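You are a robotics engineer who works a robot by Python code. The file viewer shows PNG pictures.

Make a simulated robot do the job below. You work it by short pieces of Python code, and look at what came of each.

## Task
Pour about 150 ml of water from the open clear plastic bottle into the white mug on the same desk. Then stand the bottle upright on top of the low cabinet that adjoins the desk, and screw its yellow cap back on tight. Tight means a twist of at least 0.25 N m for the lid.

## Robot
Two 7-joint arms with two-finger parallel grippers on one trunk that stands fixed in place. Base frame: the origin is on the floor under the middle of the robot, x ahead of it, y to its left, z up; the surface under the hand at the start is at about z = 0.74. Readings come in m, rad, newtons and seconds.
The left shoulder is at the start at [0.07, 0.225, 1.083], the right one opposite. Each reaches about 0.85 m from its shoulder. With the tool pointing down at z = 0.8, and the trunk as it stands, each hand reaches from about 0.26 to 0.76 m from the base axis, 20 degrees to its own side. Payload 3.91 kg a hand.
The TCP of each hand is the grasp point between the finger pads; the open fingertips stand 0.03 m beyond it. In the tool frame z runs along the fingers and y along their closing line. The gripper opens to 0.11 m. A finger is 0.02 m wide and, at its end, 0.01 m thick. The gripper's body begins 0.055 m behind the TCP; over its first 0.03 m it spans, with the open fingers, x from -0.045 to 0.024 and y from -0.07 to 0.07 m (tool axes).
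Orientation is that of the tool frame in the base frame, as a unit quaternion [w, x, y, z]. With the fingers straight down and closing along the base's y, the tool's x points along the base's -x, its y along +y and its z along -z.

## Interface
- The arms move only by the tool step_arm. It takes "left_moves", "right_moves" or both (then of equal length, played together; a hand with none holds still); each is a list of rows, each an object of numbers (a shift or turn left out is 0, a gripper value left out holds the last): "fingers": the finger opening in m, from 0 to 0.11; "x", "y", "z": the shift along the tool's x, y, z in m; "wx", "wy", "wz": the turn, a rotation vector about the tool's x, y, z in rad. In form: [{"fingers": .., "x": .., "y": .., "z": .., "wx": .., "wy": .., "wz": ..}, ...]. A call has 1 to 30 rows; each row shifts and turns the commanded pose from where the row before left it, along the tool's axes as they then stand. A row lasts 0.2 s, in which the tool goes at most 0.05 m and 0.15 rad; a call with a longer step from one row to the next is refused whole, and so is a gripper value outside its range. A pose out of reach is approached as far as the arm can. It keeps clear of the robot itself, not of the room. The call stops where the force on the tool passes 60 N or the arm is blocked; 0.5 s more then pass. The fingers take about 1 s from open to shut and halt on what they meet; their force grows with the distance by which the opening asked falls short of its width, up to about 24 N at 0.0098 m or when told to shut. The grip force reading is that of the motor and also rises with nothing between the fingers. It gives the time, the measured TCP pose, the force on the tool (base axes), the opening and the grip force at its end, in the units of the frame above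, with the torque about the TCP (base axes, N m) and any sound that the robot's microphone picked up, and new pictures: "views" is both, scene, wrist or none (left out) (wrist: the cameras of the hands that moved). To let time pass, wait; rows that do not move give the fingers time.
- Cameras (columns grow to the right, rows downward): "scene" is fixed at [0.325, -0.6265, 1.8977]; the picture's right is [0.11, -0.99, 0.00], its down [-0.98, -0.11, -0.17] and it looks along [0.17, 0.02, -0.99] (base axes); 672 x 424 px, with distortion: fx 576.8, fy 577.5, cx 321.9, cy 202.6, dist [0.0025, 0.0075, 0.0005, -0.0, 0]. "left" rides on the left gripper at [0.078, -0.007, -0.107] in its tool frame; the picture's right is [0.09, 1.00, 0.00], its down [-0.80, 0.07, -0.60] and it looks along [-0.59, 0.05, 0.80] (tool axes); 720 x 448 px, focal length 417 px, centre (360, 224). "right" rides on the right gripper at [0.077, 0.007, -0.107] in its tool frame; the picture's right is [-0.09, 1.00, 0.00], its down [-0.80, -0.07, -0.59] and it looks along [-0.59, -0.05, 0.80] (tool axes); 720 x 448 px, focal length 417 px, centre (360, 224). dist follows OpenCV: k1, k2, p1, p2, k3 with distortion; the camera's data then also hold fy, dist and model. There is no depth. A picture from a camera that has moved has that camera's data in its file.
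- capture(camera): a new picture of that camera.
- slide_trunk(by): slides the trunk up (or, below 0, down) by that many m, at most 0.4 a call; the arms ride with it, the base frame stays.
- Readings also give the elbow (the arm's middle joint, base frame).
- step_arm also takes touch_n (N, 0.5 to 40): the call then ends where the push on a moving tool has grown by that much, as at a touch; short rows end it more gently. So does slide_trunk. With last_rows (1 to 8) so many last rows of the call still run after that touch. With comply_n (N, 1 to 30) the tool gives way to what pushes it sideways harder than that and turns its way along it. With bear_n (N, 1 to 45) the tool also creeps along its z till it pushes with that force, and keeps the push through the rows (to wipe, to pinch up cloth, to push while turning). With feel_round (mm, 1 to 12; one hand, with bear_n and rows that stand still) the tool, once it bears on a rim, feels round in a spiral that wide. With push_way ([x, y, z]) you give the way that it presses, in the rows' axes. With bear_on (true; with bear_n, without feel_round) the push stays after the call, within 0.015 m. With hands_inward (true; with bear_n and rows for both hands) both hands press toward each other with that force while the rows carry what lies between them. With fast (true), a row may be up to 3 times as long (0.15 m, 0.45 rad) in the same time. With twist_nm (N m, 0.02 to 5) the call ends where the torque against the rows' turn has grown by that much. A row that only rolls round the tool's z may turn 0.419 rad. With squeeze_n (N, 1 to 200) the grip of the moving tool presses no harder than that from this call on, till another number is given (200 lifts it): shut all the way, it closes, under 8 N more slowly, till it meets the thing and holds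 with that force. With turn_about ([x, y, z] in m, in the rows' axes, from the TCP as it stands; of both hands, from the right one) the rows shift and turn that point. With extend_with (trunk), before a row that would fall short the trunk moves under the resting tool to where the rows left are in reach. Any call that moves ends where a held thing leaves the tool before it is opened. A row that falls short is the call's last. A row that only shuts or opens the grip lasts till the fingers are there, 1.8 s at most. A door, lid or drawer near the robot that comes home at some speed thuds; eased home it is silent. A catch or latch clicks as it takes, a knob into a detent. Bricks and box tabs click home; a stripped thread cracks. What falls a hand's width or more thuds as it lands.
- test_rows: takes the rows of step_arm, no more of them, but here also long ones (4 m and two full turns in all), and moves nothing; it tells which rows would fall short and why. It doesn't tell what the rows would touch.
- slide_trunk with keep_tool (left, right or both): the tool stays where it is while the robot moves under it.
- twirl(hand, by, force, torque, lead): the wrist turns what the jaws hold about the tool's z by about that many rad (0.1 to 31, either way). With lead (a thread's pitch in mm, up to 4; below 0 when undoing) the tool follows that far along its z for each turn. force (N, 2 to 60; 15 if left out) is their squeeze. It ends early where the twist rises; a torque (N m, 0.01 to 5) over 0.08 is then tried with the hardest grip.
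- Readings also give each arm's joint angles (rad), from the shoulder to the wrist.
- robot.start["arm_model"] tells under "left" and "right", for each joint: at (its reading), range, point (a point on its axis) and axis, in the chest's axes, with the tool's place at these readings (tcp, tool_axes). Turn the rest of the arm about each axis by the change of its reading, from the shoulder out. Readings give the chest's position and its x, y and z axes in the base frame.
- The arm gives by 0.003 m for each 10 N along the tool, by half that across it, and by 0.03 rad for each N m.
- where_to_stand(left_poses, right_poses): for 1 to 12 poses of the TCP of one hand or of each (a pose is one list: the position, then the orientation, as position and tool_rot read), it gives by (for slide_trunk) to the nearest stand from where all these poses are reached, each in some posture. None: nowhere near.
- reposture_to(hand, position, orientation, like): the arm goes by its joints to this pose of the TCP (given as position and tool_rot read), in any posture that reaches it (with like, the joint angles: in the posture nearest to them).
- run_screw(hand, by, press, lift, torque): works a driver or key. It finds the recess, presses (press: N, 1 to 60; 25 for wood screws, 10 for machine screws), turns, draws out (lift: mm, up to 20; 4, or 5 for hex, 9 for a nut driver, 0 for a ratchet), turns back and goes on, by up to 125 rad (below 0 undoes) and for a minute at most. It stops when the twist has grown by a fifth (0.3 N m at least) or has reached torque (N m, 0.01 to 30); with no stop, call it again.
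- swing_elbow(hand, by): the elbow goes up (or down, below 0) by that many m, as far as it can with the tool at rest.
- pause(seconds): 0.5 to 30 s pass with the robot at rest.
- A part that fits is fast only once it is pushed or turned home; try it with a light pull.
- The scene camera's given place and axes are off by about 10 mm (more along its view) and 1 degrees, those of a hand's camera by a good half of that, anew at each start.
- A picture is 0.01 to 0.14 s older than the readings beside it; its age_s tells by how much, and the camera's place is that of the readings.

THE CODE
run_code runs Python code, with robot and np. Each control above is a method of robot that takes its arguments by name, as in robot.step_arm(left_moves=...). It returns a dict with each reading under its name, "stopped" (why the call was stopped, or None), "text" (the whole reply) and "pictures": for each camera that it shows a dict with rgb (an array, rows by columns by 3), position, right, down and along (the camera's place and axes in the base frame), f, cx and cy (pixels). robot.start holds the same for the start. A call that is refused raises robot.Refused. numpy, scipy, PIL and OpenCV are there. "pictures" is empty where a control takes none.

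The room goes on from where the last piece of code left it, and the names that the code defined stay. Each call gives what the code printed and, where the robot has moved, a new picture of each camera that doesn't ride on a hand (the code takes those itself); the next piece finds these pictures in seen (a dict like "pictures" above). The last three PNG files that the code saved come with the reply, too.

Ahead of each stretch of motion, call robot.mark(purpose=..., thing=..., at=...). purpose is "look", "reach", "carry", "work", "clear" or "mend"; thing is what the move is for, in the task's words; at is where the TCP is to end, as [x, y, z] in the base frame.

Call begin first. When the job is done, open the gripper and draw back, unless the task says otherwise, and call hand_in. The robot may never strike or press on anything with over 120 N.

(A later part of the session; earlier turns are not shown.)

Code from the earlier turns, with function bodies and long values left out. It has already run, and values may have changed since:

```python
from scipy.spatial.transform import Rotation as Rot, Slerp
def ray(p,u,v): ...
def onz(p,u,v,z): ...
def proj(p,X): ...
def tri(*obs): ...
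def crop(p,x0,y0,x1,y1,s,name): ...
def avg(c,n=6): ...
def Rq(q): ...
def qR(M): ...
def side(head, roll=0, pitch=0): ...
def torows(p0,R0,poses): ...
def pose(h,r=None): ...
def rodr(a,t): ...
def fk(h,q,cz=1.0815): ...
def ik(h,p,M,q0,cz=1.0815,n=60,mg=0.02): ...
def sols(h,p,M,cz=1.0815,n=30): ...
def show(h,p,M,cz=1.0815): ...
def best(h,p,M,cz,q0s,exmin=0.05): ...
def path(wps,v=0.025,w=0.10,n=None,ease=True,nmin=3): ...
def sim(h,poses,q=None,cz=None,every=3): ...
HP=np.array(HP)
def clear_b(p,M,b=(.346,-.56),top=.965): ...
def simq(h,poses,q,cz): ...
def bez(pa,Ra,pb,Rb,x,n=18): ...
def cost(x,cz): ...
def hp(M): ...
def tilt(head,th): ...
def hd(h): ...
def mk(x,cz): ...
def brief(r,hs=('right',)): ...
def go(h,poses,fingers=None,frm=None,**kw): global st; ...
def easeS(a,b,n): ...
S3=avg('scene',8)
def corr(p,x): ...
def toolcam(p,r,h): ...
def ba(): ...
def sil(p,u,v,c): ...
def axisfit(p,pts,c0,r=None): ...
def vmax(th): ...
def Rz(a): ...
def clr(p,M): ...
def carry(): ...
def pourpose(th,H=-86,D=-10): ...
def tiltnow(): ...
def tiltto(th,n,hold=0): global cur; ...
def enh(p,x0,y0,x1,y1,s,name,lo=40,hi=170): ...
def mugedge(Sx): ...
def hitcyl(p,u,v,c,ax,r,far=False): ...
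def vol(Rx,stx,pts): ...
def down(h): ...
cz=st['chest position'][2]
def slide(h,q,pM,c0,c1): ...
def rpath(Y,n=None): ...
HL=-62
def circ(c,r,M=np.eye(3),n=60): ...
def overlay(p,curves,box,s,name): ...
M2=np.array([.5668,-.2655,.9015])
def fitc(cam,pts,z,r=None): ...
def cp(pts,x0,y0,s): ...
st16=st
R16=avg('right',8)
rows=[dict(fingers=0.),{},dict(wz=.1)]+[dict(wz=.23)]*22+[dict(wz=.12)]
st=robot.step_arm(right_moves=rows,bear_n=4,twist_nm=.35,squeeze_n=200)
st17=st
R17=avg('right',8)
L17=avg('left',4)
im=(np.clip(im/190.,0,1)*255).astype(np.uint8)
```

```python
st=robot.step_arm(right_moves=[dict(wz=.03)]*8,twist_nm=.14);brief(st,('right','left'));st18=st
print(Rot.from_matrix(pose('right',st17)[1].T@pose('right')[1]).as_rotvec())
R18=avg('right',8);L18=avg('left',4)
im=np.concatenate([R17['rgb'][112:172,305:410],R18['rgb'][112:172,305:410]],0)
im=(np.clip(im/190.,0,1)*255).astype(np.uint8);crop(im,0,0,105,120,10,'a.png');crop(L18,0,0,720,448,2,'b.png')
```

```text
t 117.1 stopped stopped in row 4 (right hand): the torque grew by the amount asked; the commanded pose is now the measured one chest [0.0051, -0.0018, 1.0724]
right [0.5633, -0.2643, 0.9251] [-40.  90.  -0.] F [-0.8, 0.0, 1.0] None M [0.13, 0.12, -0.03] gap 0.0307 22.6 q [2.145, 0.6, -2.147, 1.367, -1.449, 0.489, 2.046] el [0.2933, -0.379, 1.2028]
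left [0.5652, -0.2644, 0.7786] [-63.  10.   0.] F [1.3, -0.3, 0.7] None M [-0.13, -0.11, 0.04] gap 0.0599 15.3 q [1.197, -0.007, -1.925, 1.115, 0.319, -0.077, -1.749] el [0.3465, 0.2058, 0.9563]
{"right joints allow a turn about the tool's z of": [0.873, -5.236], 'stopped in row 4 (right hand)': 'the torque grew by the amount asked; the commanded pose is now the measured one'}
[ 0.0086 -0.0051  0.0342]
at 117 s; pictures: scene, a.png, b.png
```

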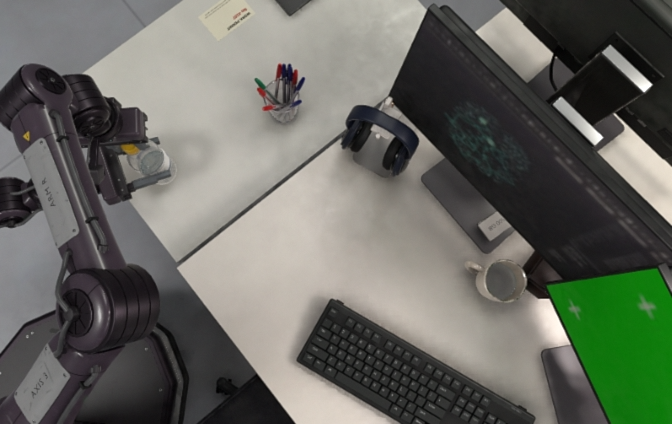

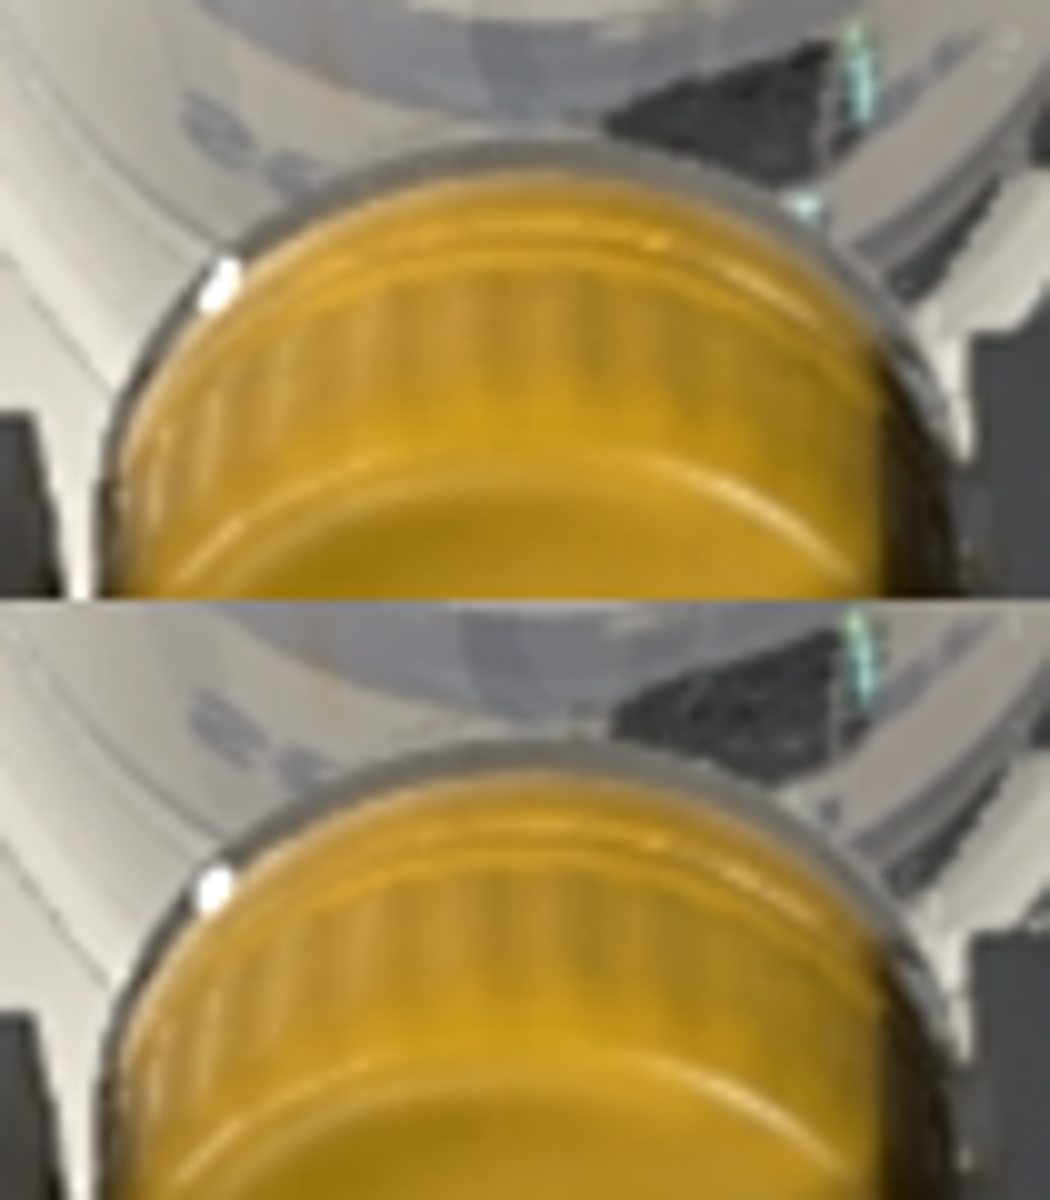

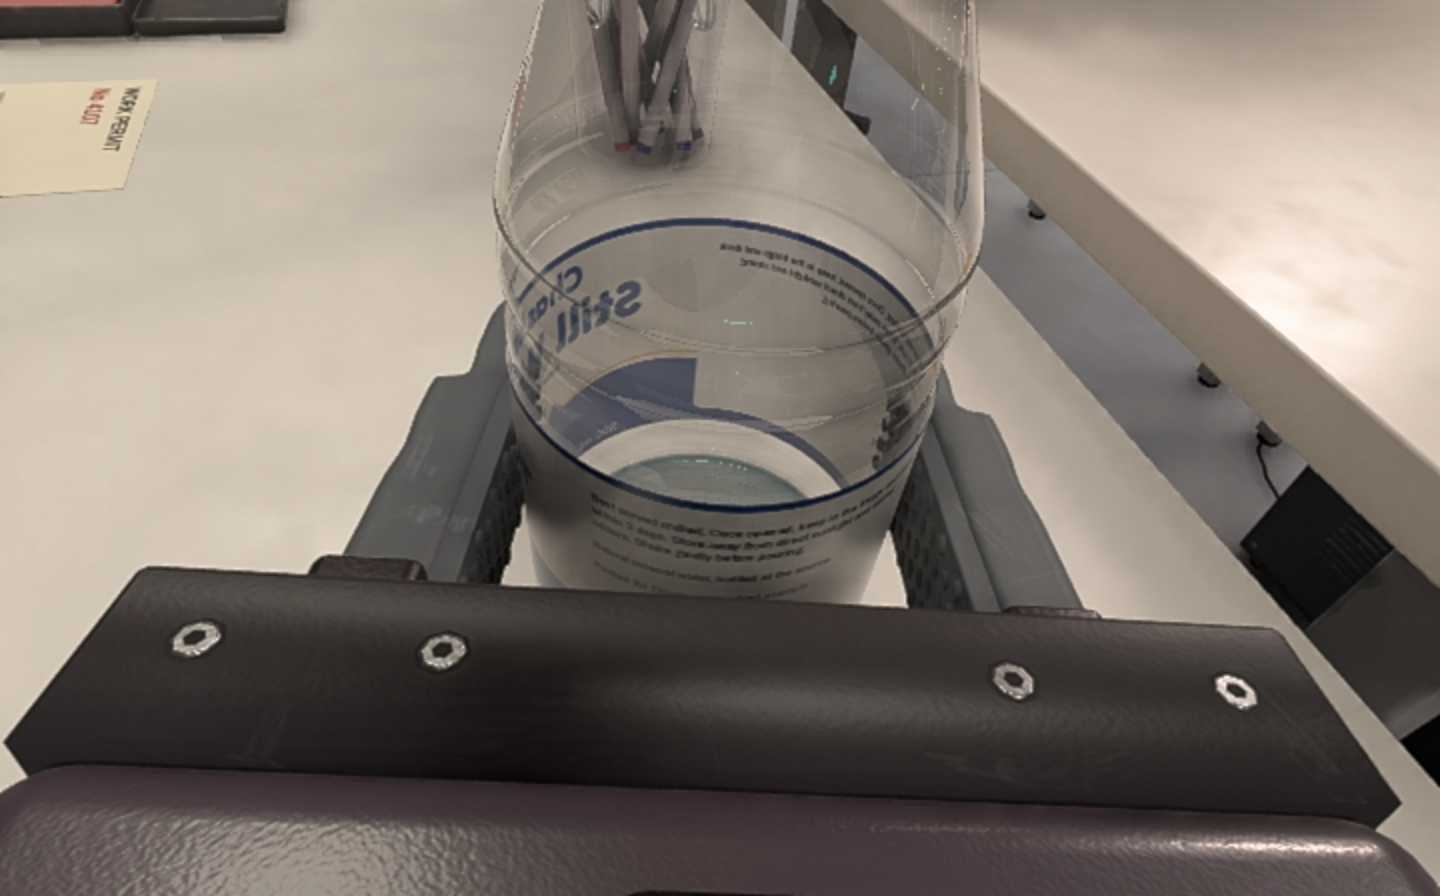

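```python
pr,Rr=pose('right');pl,Rl=pose('left');N=12
a=path([(pr,Rr),(pr+[0,0,.035],Rr),(pr+[-.06,-.09,.075],Rr)],n=N)
b=path([(pl,Rl),(pl-.055*hd(HL)+[0,0,.03],Rl),(pl-.13*hd(HL)+[0,0,.12],Rl)],n=N)
ra,rb=torows(pr,Rr,a),torows(pl,Rl,b)
t=robot.test_rows(right_moves=ra,left_moves=rb)['text'];print(t);assert t.startswith('every')
Q,E,bad=simq('right',a,np.array(st['right_joint angles']),cz);d=[]
for q,(p1,M1),(p2,M2_) in zip(Q,a,b):
    pts=fk('right',q,cz)[2];X2=p2+HP@M2_.T;arm=np.r_[np.linspace(pts[3],pts[4],8),pts[5:]]
    d.append((np.linalg.norm((p1+HP@M1.T)[:,None]-X2,axis=2).min(),np.linalg.norm(arm[:,None]-X2,axis=2).min()))
print(np.min(d,0));assert np.min(d,0)[1]>.09
robot.mark(purpose='clear',thing='capped bottle',at=a[-1][0].tolist())
st=robot.step_arm(right_moves=[dict(fingers=.06),{}],left_moves=[{},dict(fingers=.11)]);brief(st,('right','left'))
assert st['left_finger_gap']>.1 and st['right_finger_gap']>.05
st=robot.step_arm(right_moves=ra,left_moves=rb);brief(st,('right','left'))
L19=avg('left',8);S19=avg('scene',8);crop(L19,0,0,720,448,2,'a.png');crop(L19,310,0,410,90,10,'b.png')
crop(np.concatenate([S3['rgb'],S19['rgb']],0),0,0,672,848,2,'c.png')
```

```text
every row is in reach
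[0.0173 0.1899]
t 118.9 stopped None chest [0.0051, -0.0017, 1.0724]
right [0.5635, -0.2643, 0.9252] [-51.  90.  -0.] F [0.3, -0.5, 0.9] [0.26, 0.2, -0.06] M [-0.02, 0.02, 0.02] gap 0.0595 0.0 q [2.145, 0.6, -2.147, 1.365, -1.449, 0.49, 2.044] el [0.2933, -0.379, 1.2028]
left [0.5651, -0.2645, 0.7789] [-63.  10.   0.] F [0.2, 0.0, 0.0] [0.26, -0.34, 0.45] M [0.01, -0.03, 0.01] gap 0.1098 0.2 q [1.197, -0.007, -1.923, 1.114, 0.321, -0.072, -1.747] el [0.3465, 0.2058, 0.9563]
{"left joints allow a turn about the tool's z of": [1.745, -3.142], "right joints allow a turn about the tool's z of": [0.873, -5.236]}
t 121.8 stopped None chest [0.0059, -0.001, 1.0717]
right [0.5058, -0.3558, 0.9989] [-28.  90.  -0.] F [0.8, -0.1, 0.1] None M [-0.03, 0.01, 0.0] gap 0.0595 0.1 q [2.581, 0.709, -2.539, 1.524, -1.44, 0.696, 1.883] el [0.2078, -0.4113, 1.2603]
left [0.5048, -0.1501, 0.9005] [-63.  10.   0.] F [0.3, -0.4, 0.1] None M [0.03, 0.0, 0.02] gap 0.1098 0.0 q [1.461, 0.508, -1.887, 1.869, 0.209, -0.269, -1.73] el [0.3398, 0.3533, 1.035]
{"left joints allow a turn about the tool's z of": [1.745, -5.76], "right joints allow a turn about the tool's z of": [1.047, -4.887]}
at 122 s; pictures: scene, a.png, b.png, c.png
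```

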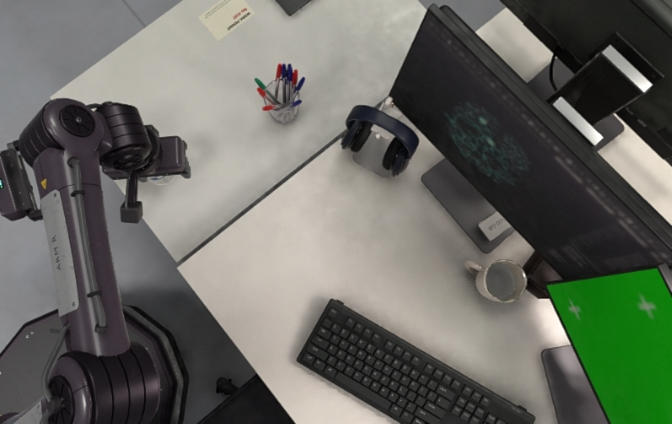

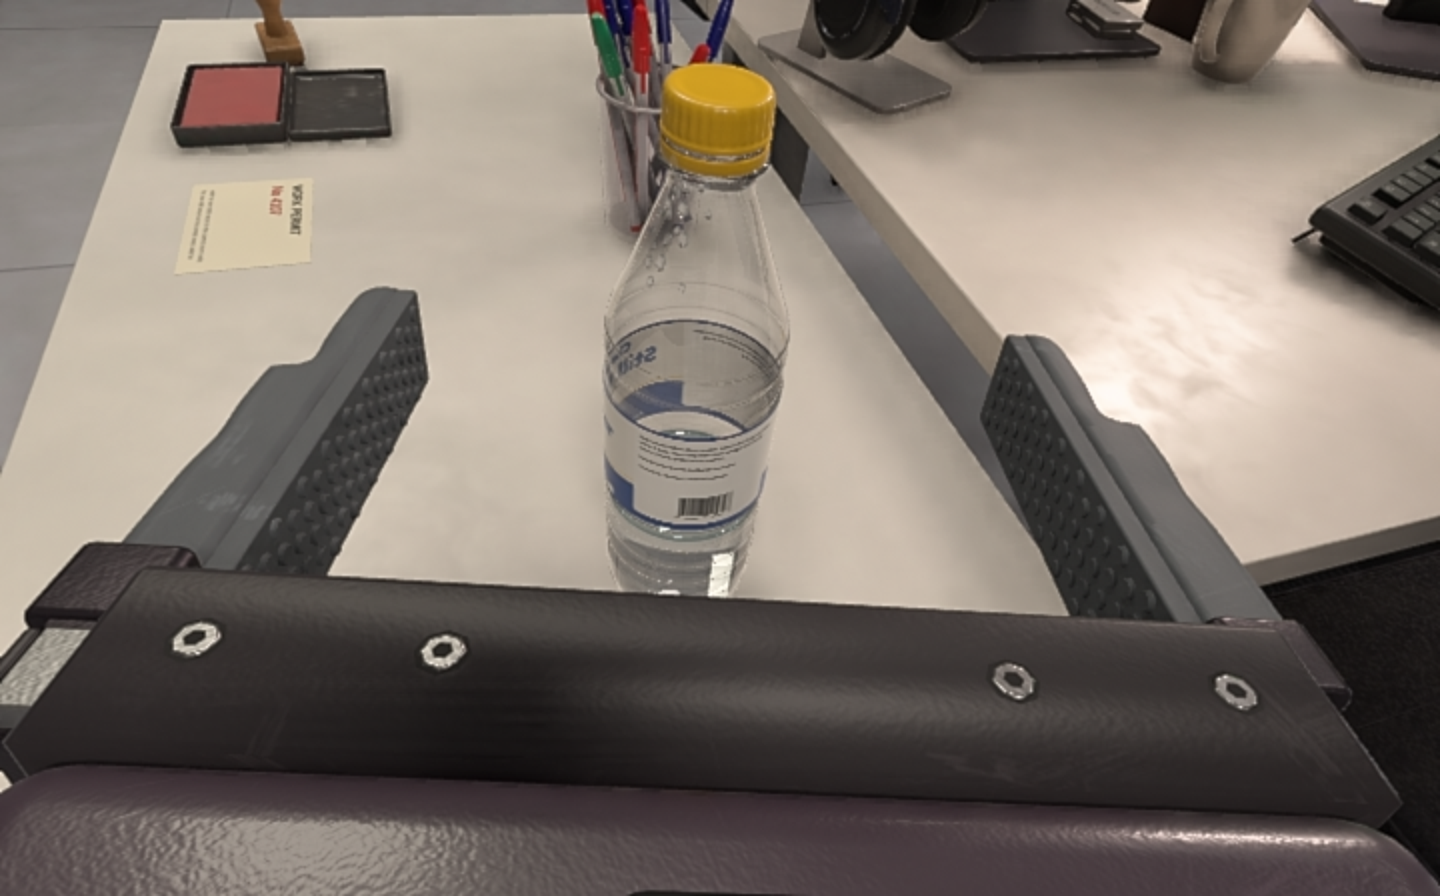

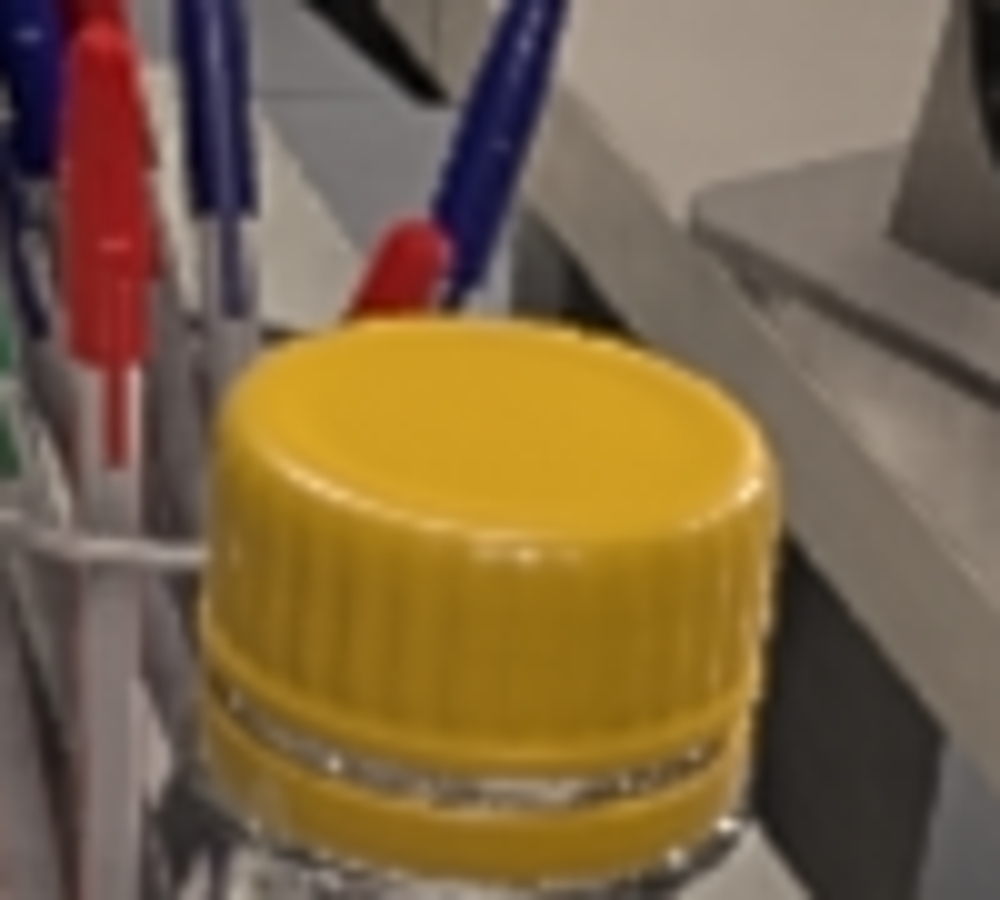

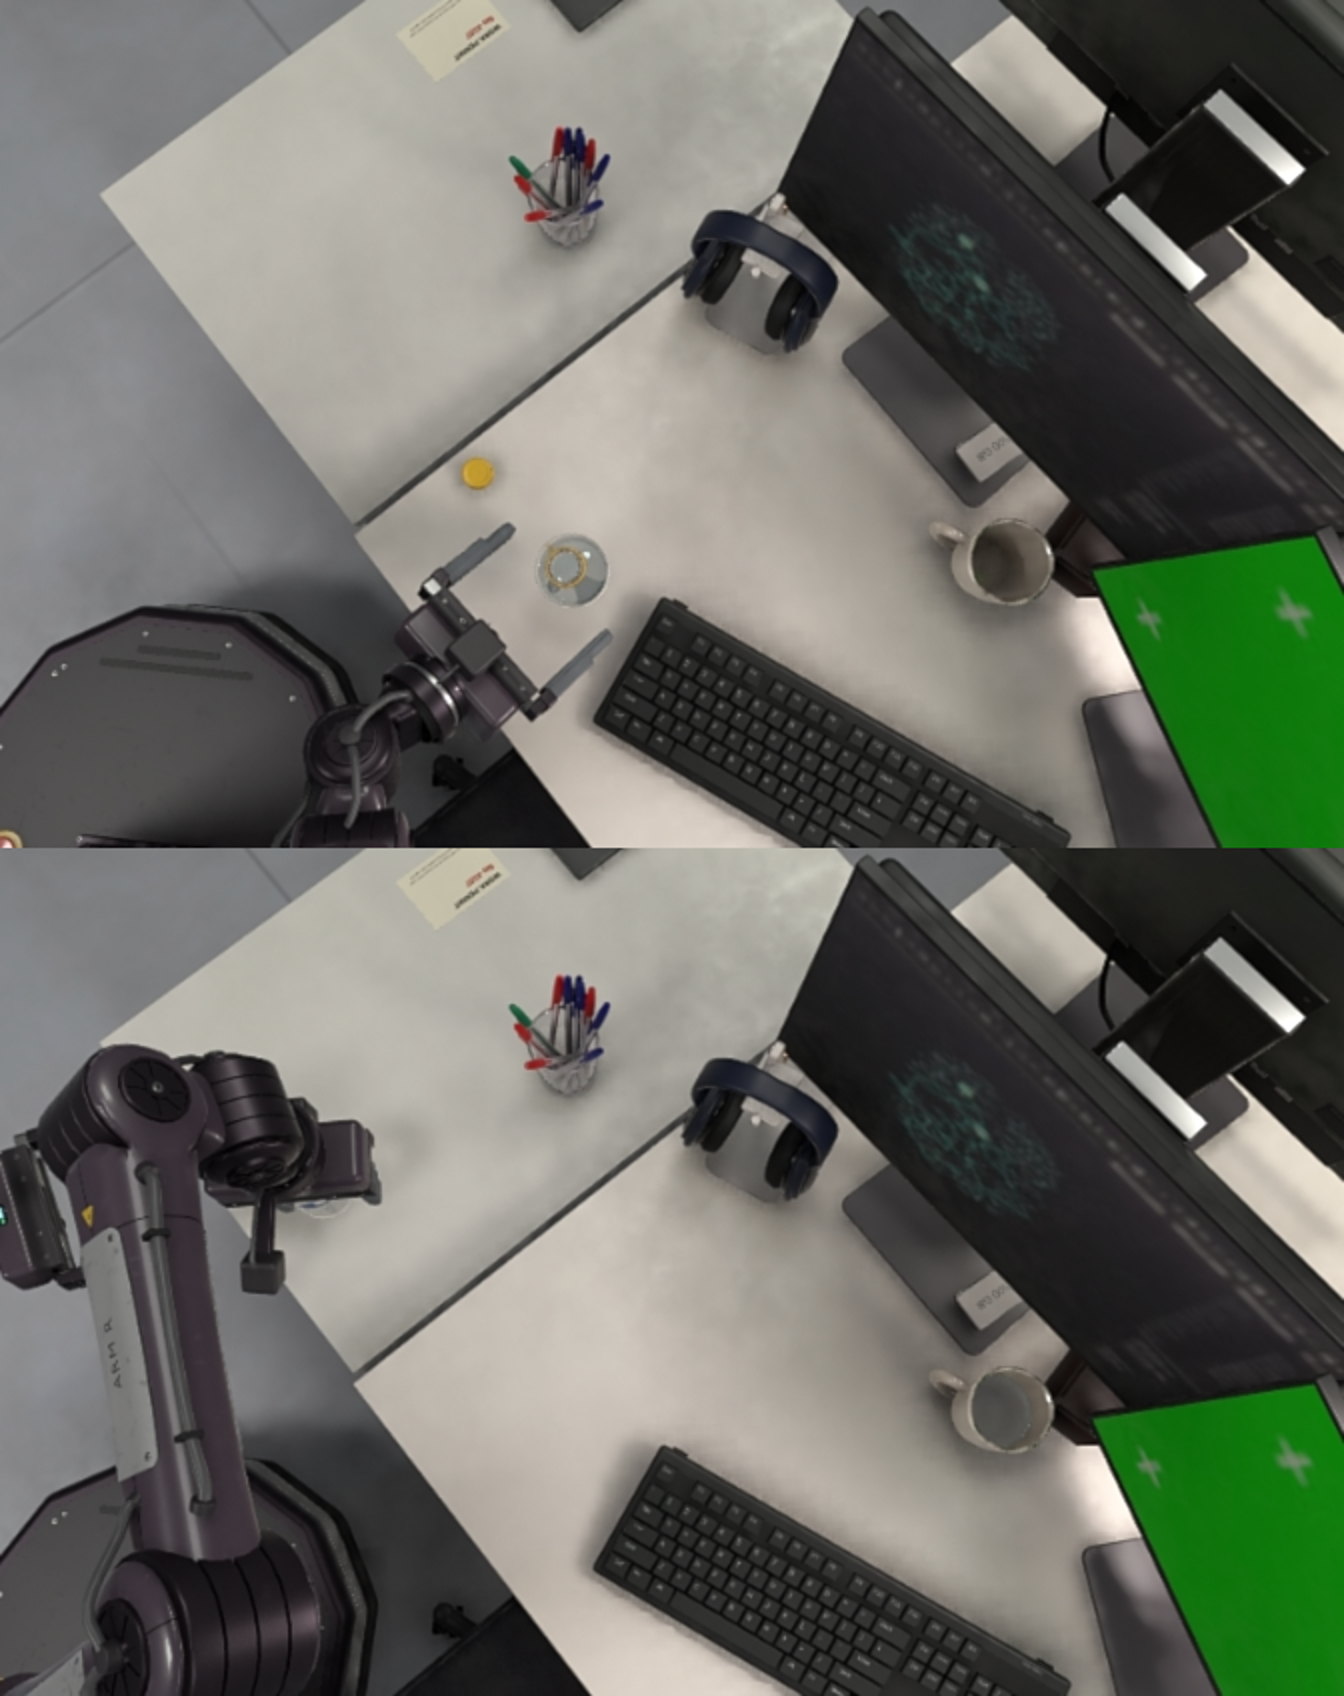

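Request:
hand_in()

```text
Handed in.
```

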